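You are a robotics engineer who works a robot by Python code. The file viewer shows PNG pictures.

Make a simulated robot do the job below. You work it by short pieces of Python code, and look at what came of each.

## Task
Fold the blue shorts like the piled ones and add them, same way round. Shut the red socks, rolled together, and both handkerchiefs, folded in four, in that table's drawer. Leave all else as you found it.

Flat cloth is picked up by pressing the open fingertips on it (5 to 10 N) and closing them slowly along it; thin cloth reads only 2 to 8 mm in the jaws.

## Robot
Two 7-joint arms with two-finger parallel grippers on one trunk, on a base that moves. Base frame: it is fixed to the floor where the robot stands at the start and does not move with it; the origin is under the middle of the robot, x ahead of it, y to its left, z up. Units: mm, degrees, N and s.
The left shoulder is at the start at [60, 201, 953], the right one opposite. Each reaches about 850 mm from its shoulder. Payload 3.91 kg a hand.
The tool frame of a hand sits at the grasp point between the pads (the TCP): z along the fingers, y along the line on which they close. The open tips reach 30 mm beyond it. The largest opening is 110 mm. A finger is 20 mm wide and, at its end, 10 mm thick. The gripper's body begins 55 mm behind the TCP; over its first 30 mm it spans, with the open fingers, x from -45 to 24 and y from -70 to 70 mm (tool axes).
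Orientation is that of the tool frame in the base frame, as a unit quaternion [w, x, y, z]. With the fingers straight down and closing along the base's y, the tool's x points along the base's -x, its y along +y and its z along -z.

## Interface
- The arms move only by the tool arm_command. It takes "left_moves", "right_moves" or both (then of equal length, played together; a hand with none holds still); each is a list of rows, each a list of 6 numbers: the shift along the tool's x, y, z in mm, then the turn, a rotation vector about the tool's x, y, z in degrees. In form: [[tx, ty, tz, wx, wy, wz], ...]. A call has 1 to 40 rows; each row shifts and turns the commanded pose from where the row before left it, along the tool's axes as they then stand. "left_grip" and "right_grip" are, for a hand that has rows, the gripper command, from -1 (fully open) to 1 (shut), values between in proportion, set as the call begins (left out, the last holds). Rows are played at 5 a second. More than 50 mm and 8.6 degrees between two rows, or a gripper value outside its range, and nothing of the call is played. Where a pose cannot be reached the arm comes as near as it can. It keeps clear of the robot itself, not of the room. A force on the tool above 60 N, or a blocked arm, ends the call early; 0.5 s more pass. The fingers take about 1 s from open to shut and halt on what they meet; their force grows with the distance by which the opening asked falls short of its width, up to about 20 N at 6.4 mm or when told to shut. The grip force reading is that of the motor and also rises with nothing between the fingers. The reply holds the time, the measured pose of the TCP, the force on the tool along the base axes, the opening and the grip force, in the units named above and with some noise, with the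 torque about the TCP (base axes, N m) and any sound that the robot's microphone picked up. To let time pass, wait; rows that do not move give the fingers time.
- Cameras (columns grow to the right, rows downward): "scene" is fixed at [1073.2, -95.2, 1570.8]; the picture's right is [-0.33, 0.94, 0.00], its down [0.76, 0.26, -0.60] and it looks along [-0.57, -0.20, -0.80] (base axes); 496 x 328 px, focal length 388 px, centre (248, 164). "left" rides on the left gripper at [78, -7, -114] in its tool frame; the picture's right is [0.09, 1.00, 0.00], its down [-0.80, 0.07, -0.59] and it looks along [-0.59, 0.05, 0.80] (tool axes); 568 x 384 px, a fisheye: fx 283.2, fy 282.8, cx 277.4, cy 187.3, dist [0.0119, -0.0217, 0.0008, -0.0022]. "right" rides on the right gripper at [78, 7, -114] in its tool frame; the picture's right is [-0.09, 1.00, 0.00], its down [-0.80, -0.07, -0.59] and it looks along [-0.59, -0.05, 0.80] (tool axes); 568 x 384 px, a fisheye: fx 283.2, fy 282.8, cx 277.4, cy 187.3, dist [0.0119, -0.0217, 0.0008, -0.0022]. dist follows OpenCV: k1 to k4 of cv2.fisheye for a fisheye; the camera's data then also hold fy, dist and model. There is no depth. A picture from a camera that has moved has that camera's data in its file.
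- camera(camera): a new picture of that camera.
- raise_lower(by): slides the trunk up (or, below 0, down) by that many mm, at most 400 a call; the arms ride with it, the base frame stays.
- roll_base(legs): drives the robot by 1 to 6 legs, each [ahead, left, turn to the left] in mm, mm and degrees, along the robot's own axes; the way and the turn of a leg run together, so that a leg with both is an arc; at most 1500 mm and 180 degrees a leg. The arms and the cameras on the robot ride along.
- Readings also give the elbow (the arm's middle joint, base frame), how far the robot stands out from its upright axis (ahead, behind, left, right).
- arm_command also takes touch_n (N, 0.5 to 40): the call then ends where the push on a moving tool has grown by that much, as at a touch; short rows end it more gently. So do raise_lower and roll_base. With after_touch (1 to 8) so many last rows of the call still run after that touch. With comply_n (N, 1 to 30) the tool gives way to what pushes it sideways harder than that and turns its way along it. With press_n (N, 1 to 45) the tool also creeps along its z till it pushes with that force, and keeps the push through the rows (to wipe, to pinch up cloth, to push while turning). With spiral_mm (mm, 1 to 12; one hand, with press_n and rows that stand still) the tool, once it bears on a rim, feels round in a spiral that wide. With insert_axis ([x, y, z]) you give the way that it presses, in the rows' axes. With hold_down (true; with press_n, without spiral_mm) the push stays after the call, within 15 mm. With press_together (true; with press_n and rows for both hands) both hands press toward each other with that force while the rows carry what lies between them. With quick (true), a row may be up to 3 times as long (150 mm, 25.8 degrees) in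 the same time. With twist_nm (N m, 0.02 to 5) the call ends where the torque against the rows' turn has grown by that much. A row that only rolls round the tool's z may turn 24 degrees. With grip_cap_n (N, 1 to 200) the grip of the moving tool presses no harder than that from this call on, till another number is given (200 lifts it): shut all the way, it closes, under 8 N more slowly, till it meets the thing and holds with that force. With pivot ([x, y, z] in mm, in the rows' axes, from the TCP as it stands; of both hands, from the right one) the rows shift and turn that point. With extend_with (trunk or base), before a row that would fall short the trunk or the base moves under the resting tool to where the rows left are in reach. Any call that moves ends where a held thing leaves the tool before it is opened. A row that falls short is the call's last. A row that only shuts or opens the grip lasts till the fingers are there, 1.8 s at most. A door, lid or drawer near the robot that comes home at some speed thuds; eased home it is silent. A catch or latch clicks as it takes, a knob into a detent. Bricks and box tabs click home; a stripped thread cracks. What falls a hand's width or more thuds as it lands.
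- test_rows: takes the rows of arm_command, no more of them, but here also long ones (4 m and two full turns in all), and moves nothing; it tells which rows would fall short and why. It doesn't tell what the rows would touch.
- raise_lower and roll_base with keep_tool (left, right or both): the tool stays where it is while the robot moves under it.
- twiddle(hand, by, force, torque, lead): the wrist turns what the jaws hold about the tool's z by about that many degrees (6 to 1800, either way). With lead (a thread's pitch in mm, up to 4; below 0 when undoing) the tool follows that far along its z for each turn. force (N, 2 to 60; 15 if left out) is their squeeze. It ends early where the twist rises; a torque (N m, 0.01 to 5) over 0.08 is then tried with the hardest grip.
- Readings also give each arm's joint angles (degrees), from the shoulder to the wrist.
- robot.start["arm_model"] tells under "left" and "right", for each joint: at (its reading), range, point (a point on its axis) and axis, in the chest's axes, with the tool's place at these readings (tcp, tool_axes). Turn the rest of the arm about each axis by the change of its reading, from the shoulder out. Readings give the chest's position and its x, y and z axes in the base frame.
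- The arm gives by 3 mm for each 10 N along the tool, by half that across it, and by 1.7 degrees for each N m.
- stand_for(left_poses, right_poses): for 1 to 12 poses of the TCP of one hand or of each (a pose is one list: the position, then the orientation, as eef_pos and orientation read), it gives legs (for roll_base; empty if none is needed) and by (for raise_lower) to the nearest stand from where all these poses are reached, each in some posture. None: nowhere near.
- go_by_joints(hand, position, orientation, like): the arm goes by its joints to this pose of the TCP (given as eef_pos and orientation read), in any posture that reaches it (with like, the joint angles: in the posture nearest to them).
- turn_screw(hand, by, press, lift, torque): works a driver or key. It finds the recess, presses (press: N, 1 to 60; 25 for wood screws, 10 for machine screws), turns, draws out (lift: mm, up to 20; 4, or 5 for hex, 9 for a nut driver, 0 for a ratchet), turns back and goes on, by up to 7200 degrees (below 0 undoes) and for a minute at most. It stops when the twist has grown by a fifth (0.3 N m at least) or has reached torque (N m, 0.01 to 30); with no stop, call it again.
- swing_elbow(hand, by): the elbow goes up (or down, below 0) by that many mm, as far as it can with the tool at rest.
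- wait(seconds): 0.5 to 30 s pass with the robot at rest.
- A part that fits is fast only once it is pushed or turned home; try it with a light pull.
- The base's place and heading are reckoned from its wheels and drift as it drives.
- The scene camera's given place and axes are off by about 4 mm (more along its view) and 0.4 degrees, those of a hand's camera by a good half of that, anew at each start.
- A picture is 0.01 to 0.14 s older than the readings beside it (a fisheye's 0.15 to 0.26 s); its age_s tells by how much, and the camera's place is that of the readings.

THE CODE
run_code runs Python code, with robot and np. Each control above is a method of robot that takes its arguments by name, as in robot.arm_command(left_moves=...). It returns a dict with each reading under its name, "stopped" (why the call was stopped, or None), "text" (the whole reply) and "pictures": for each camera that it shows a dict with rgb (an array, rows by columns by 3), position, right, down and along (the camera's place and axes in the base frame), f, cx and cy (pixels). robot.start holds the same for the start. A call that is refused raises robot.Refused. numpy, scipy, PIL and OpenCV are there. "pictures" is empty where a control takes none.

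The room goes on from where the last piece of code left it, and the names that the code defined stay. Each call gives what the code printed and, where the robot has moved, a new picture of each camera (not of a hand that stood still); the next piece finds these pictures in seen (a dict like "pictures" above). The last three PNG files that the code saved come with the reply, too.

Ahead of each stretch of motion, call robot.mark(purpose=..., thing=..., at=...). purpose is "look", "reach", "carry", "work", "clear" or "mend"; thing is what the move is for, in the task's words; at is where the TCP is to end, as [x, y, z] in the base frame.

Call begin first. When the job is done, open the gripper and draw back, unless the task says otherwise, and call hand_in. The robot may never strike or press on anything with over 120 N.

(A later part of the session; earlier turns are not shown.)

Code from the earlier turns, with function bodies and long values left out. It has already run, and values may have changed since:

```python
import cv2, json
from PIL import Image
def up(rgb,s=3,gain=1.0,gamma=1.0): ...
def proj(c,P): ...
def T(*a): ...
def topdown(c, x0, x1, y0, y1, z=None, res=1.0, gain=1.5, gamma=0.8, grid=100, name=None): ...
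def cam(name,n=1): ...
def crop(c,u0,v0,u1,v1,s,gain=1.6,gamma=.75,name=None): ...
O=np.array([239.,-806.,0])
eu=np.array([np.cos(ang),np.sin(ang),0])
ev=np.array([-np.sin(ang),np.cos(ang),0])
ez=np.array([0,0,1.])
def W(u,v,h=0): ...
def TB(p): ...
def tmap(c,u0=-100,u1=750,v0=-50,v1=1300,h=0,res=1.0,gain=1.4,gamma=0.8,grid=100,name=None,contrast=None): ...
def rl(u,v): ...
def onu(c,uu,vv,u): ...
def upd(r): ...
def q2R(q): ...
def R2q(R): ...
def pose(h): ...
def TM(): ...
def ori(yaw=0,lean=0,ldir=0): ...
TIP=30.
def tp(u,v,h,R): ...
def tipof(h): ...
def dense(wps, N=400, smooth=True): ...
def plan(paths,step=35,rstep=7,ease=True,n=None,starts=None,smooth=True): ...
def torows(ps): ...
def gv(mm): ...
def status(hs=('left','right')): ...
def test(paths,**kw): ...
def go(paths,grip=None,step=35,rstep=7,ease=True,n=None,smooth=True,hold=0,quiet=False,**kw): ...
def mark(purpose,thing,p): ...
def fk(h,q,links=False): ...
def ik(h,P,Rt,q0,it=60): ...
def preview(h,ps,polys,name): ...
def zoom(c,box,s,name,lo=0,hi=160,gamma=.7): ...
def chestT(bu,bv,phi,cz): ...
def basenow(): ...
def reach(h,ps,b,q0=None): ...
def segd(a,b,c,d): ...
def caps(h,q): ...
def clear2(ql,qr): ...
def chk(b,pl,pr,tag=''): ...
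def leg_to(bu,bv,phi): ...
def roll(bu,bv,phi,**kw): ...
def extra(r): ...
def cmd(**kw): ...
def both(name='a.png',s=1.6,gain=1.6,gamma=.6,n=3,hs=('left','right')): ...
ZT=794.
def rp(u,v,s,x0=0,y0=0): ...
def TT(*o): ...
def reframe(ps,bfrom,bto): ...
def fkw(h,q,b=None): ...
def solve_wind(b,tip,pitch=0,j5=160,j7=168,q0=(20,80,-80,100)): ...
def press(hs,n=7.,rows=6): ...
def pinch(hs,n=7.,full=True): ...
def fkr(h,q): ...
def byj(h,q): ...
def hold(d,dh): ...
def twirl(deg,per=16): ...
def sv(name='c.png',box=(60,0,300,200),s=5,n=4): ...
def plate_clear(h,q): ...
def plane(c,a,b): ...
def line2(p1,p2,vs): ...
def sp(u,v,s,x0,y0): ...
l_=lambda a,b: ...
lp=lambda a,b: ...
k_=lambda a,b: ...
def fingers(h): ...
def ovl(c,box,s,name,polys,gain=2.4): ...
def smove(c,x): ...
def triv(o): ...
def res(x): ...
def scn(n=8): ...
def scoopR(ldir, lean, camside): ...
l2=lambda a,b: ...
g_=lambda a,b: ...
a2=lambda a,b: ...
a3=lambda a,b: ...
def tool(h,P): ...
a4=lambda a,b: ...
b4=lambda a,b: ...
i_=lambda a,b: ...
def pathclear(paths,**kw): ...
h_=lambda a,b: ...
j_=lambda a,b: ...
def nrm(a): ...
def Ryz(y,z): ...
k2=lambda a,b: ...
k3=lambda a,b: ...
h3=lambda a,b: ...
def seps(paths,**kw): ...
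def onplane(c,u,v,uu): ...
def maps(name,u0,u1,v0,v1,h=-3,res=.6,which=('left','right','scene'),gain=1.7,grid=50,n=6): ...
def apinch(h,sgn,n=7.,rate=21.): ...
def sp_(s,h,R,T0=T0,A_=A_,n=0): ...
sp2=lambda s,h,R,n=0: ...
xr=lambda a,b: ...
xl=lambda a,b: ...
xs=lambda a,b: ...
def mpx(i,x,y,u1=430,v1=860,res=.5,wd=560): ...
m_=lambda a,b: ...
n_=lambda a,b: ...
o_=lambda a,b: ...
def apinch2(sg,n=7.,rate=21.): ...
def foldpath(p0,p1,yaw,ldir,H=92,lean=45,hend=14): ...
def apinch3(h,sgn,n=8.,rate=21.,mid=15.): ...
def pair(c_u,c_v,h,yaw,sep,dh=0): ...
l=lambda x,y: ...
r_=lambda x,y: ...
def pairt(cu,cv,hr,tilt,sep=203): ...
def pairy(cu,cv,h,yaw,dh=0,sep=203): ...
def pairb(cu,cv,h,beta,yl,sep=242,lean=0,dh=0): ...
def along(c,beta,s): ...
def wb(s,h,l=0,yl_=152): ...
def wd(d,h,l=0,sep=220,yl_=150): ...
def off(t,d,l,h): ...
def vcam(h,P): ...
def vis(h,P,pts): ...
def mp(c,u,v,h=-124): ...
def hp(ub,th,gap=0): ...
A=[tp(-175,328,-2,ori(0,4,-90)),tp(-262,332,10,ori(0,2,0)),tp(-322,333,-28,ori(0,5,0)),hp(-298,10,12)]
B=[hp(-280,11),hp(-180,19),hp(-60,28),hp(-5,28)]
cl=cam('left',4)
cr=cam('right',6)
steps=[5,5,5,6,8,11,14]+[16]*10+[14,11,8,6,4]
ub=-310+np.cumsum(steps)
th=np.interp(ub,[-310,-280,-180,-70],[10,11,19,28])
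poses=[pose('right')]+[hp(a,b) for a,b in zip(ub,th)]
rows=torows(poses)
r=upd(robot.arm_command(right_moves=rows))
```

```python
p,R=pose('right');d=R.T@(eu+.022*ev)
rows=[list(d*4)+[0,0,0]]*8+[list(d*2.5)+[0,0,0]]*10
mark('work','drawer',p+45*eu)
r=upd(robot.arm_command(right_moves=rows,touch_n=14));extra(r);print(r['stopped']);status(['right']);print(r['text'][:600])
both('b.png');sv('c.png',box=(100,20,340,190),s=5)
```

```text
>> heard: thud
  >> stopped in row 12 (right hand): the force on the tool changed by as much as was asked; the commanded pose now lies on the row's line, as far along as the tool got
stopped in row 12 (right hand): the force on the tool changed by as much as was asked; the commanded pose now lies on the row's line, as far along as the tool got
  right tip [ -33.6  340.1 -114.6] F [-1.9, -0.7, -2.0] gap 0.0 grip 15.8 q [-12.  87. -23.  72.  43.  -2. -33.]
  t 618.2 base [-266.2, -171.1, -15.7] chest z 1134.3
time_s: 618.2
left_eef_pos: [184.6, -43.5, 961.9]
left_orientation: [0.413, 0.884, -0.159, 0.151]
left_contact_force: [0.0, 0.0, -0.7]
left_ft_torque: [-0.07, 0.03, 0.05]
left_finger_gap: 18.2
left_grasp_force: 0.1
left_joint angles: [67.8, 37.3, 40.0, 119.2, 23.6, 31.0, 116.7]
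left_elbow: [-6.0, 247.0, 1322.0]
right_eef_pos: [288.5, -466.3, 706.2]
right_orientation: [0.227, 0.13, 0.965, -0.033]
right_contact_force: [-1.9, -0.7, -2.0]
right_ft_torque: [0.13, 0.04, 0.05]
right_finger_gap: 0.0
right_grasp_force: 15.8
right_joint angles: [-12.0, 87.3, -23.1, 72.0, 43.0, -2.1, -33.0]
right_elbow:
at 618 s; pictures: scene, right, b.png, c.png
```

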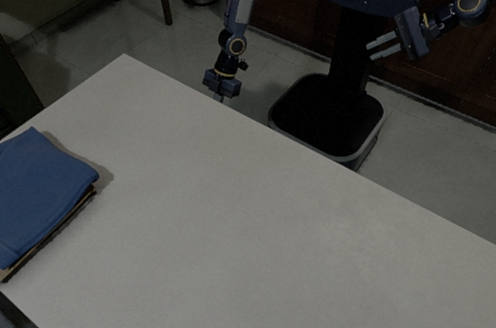

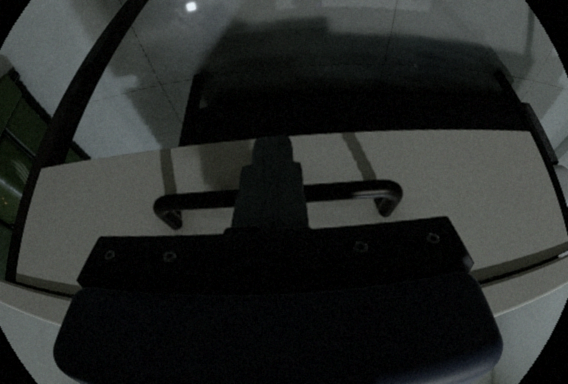

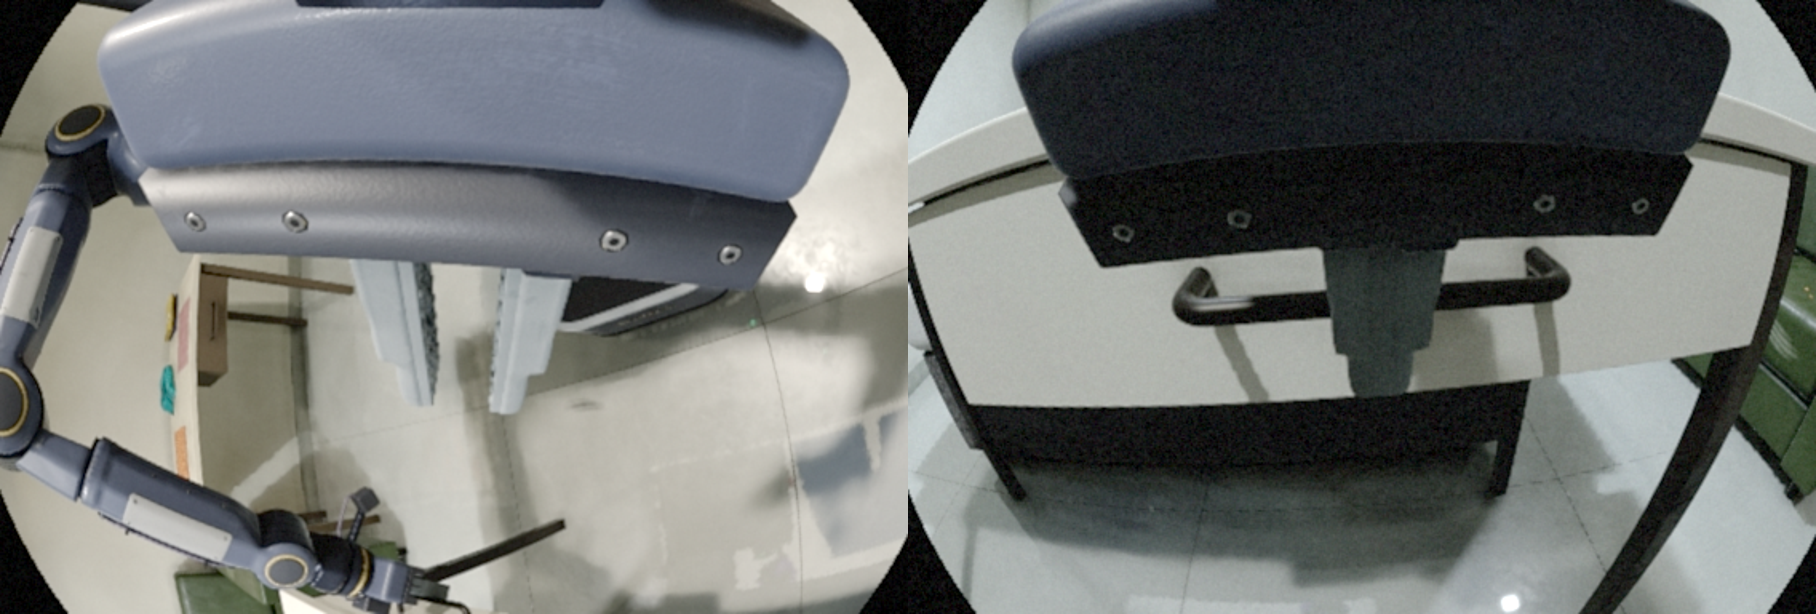

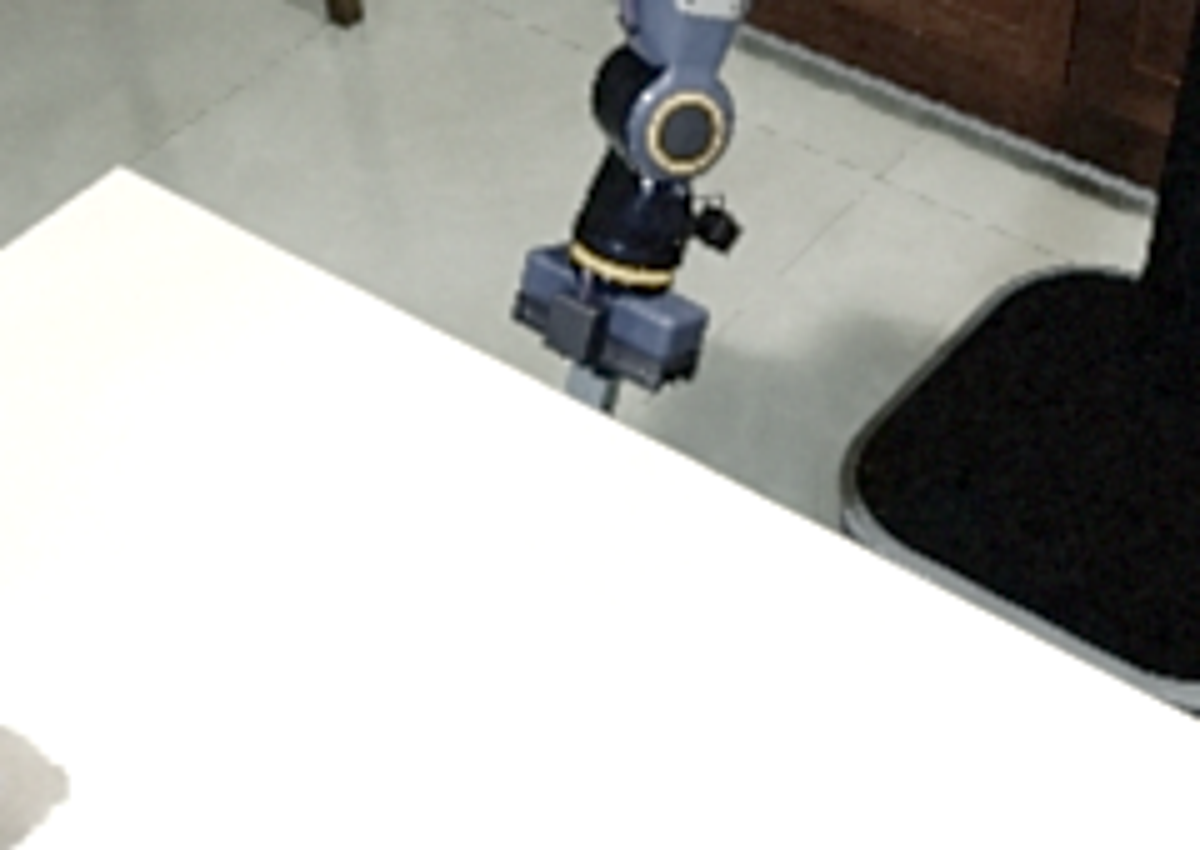

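```python
cr=cam('right',10);cl=cam('left',6)
print(TB(np.array(cr['position'])).round(1))
Image.fromarray(tmap(cr,-70,30,230,440,h=-89.5,res=.2,grid=10,gain=2.4,gamma=.6)).save('a.png')
def vmap(c,u,v0=40,v1=640,h0=-200,h1=20,res=.45):
    V,H=np.meshgrid(np.arange(v1,v0,-res),np.arange(h1,h0,-res))
    Pw=O+u*eu+V[...,None]*ev+ez*(ZT+H[...,None])+eu*(-(V[...,None]-335)*.022)
    uv=proj(c,Pw).astype(np.float32);im=cv2.remap(np.asarray(c['rgb'],np.float32),uv[...,0],uv[...,1],cv2.INTER_CUBIC)
    im=np.clip(255*(np.clip(im,0,255)/255*2.2)**.6,0,255).astype(np.uint8).copy()
    for h in range(-200,20,20):
        r=int((h1-h)/res);cv2.line(im,(0,r),(40,r),(255,255,0),1);cv2.putText(im,str(h),(2,r-2),0,.45,(255,60,255),1)
    for v in range(50,640,50):
        r=int((v1-v)/res);cv2.line(im,(r,0),(r,30),(255,255,0),1);cv2.putText(im,str(v),(r+2,12),0,.45,(255,60,255),1)
    return im
Image.fromarray(vmap(cr,3)).save('b.png')
Image.fromarray(np.array(up(cl['rgb'][::-1,::-1][340:384,150:330],9,1.8,.7))).save('c.png')
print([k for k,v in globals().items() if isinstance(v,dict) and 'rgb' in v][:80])
```

```text
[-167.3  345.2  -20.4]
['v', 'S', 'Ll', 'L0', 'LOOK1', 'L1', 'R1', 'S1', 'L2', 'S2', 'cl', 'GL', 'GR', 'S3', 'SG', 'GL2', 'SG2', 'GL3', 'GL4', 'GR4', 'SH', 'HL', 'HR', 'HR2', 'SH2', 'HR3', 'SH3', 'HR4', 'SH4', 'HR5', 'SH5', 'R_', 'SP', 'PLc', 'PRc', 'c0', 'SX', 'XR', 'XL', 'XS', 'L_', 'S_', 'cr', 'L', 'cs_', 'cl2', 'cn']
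at 618 s; pictures: a.png, b.png, c.png
```

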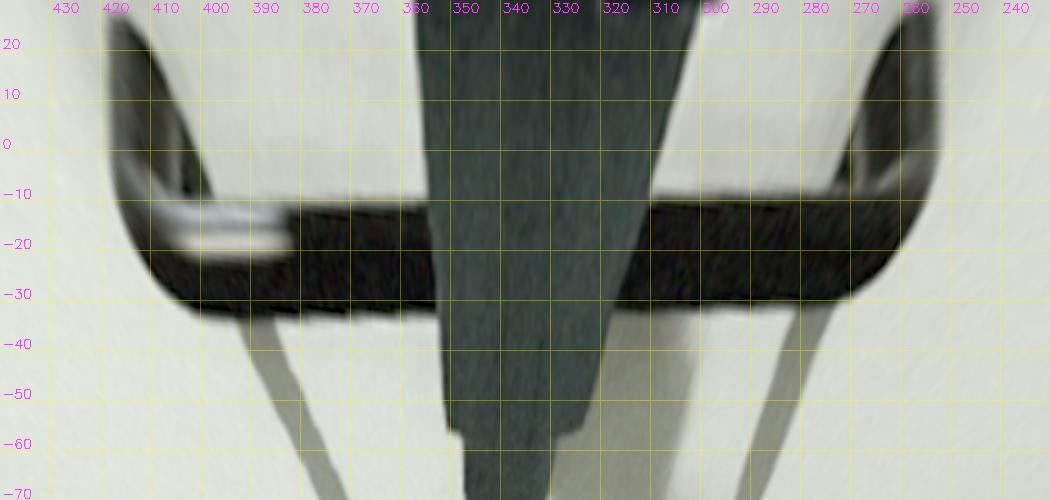

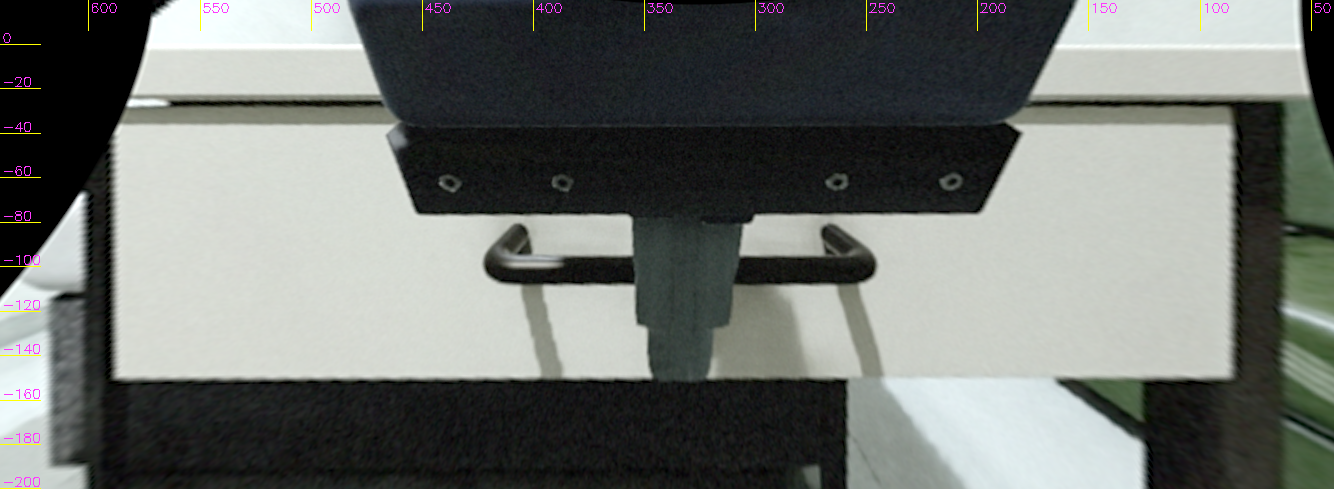

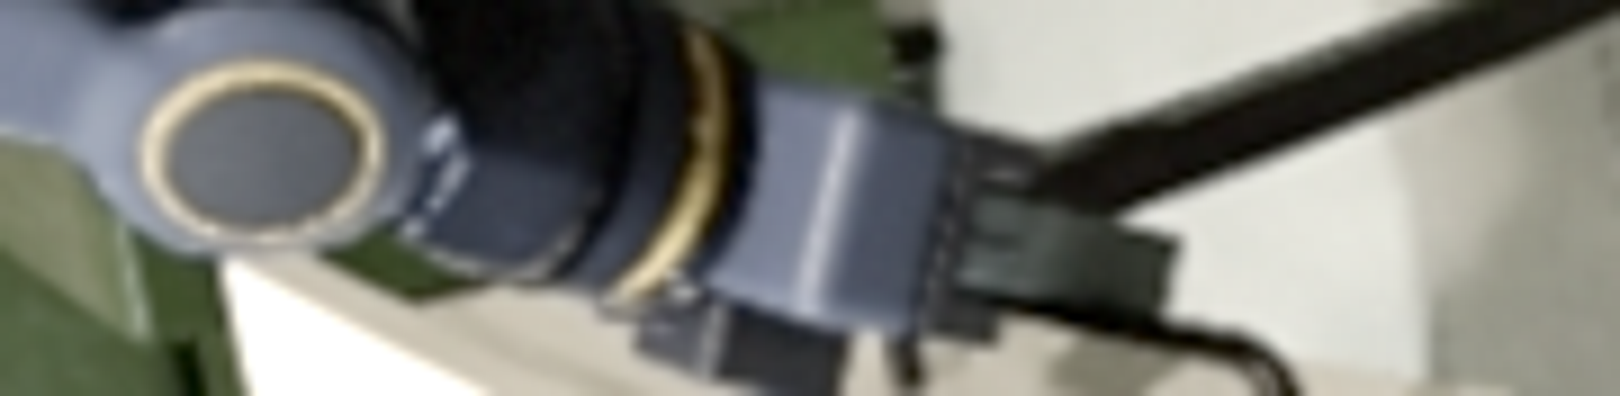

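```python
Pend=tp(-230,310,40,ori(0,15,0))
paths={'right':[tp(-75,338,-105,ori(0,27,0)),Pend],'left':[pose('left'),pose('left')]}
r=test(paths)
if 'every row' in r['text']:
    mark('clear','drawer',Pend[0])
    go(paths,step=30,grip={'right':110,'left':110})
cr=cam('right',8);cl=cam('left',6);cn=cam('scene',10)
ims=[vmap(cr,3)]
for k in ('Ll','L0','LOOK1','L1'):
    print(k,TB(np.array(globals()[k]['position'])).round())
Image.fromarray(np.vstack([vmap(cr,3)]+[vmap(globals()[k],0) for k in ('Ll','L0')])).save('a.png')
Image.fromarray(np.hstack([np.array(up(c['rgb'],2,2.0,.75)) for c in (robot.start['pictures']['scene'],cn)])).save('b.png')
Image.fromarray(np.hstack([tmap(c,330,760,-30,450,h=45,res=.6,grid=50,gain=2.2) for c in (robot.start['pictures']['scene'],cn)])).save('c.png')
```

```text
every row is in reach
  right tip [-228.8  309.6   39.2] F [0.4, -0.5, 0.1] gap 109.5 grip 0.0 q [-22.  52. -24. 121.  40.  -4. -33.]
  left tip [-254.9  695.8  150. ] F [-0.3, -0.1, -1.1] gap 109.7 grip 0.1 q [ 68.  37.  40. 119.  24.  31. 116.]
  t 621.3 base [-266.6, -171.0, -15.7] chest z 1134.3
Ll [-76. 873. 278.]
L0 [-76. 873. 278.]
LOOK1 [235. 459. 188.]
L1 [ 156. 1051.  458.]
at 621 s; pictures: scene, right, left, a.png, b.png, c.png
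```

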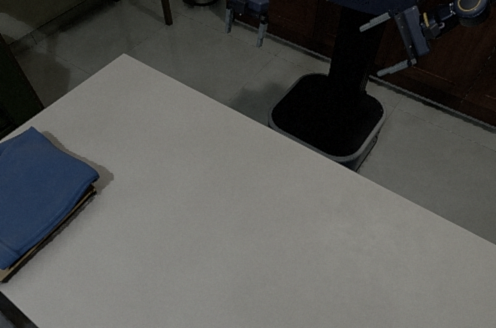

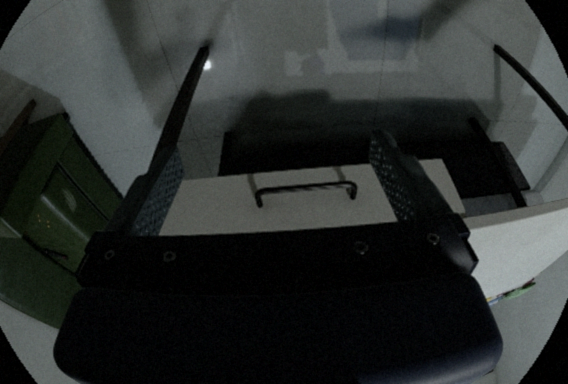

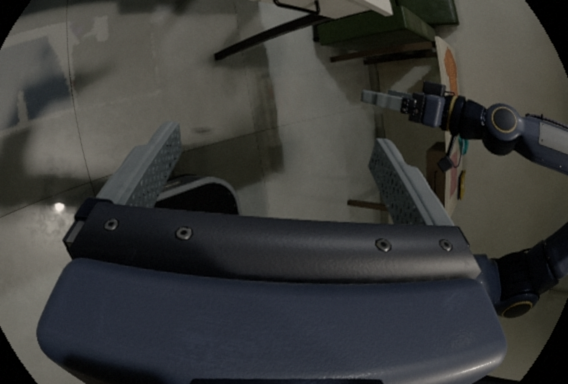

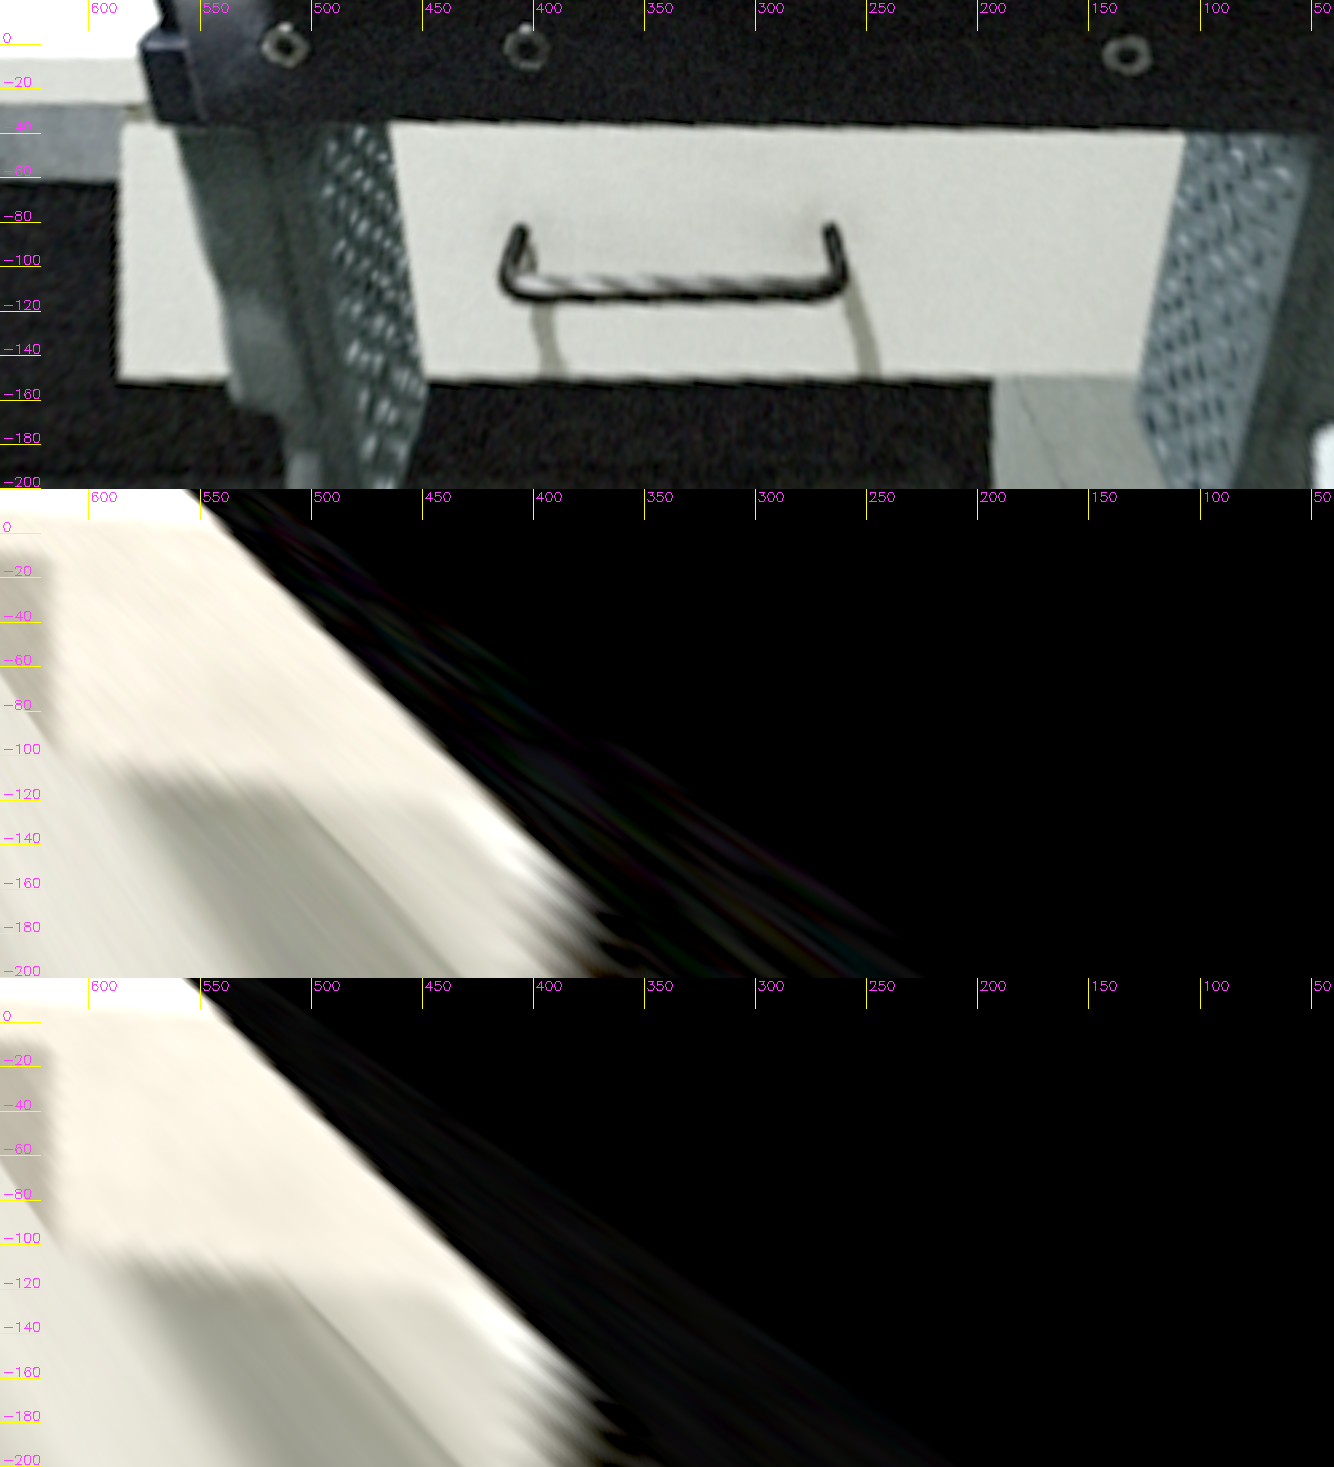

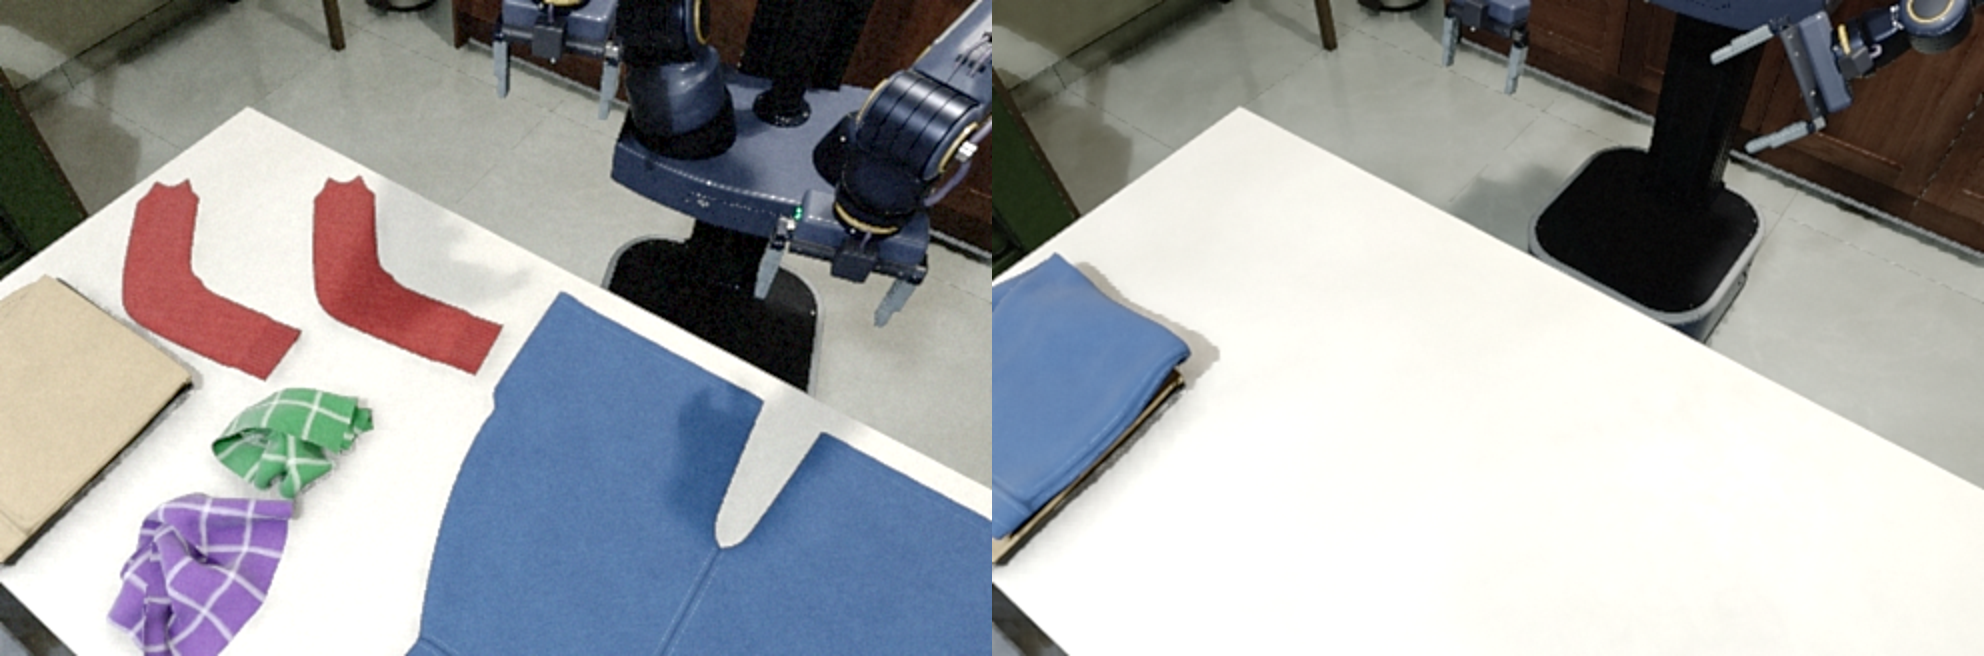

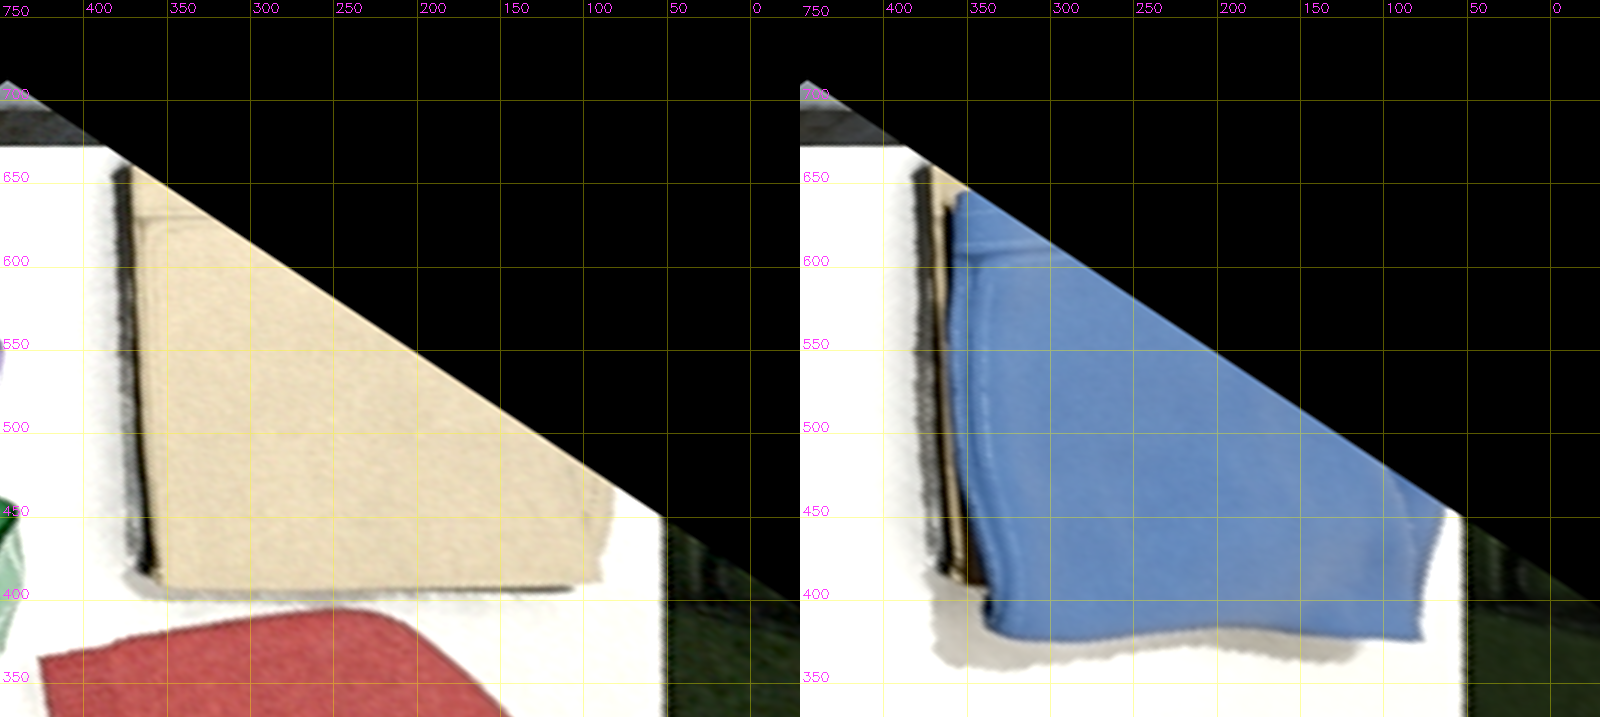

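Request:
hand_in()

```text
Handed in.
```

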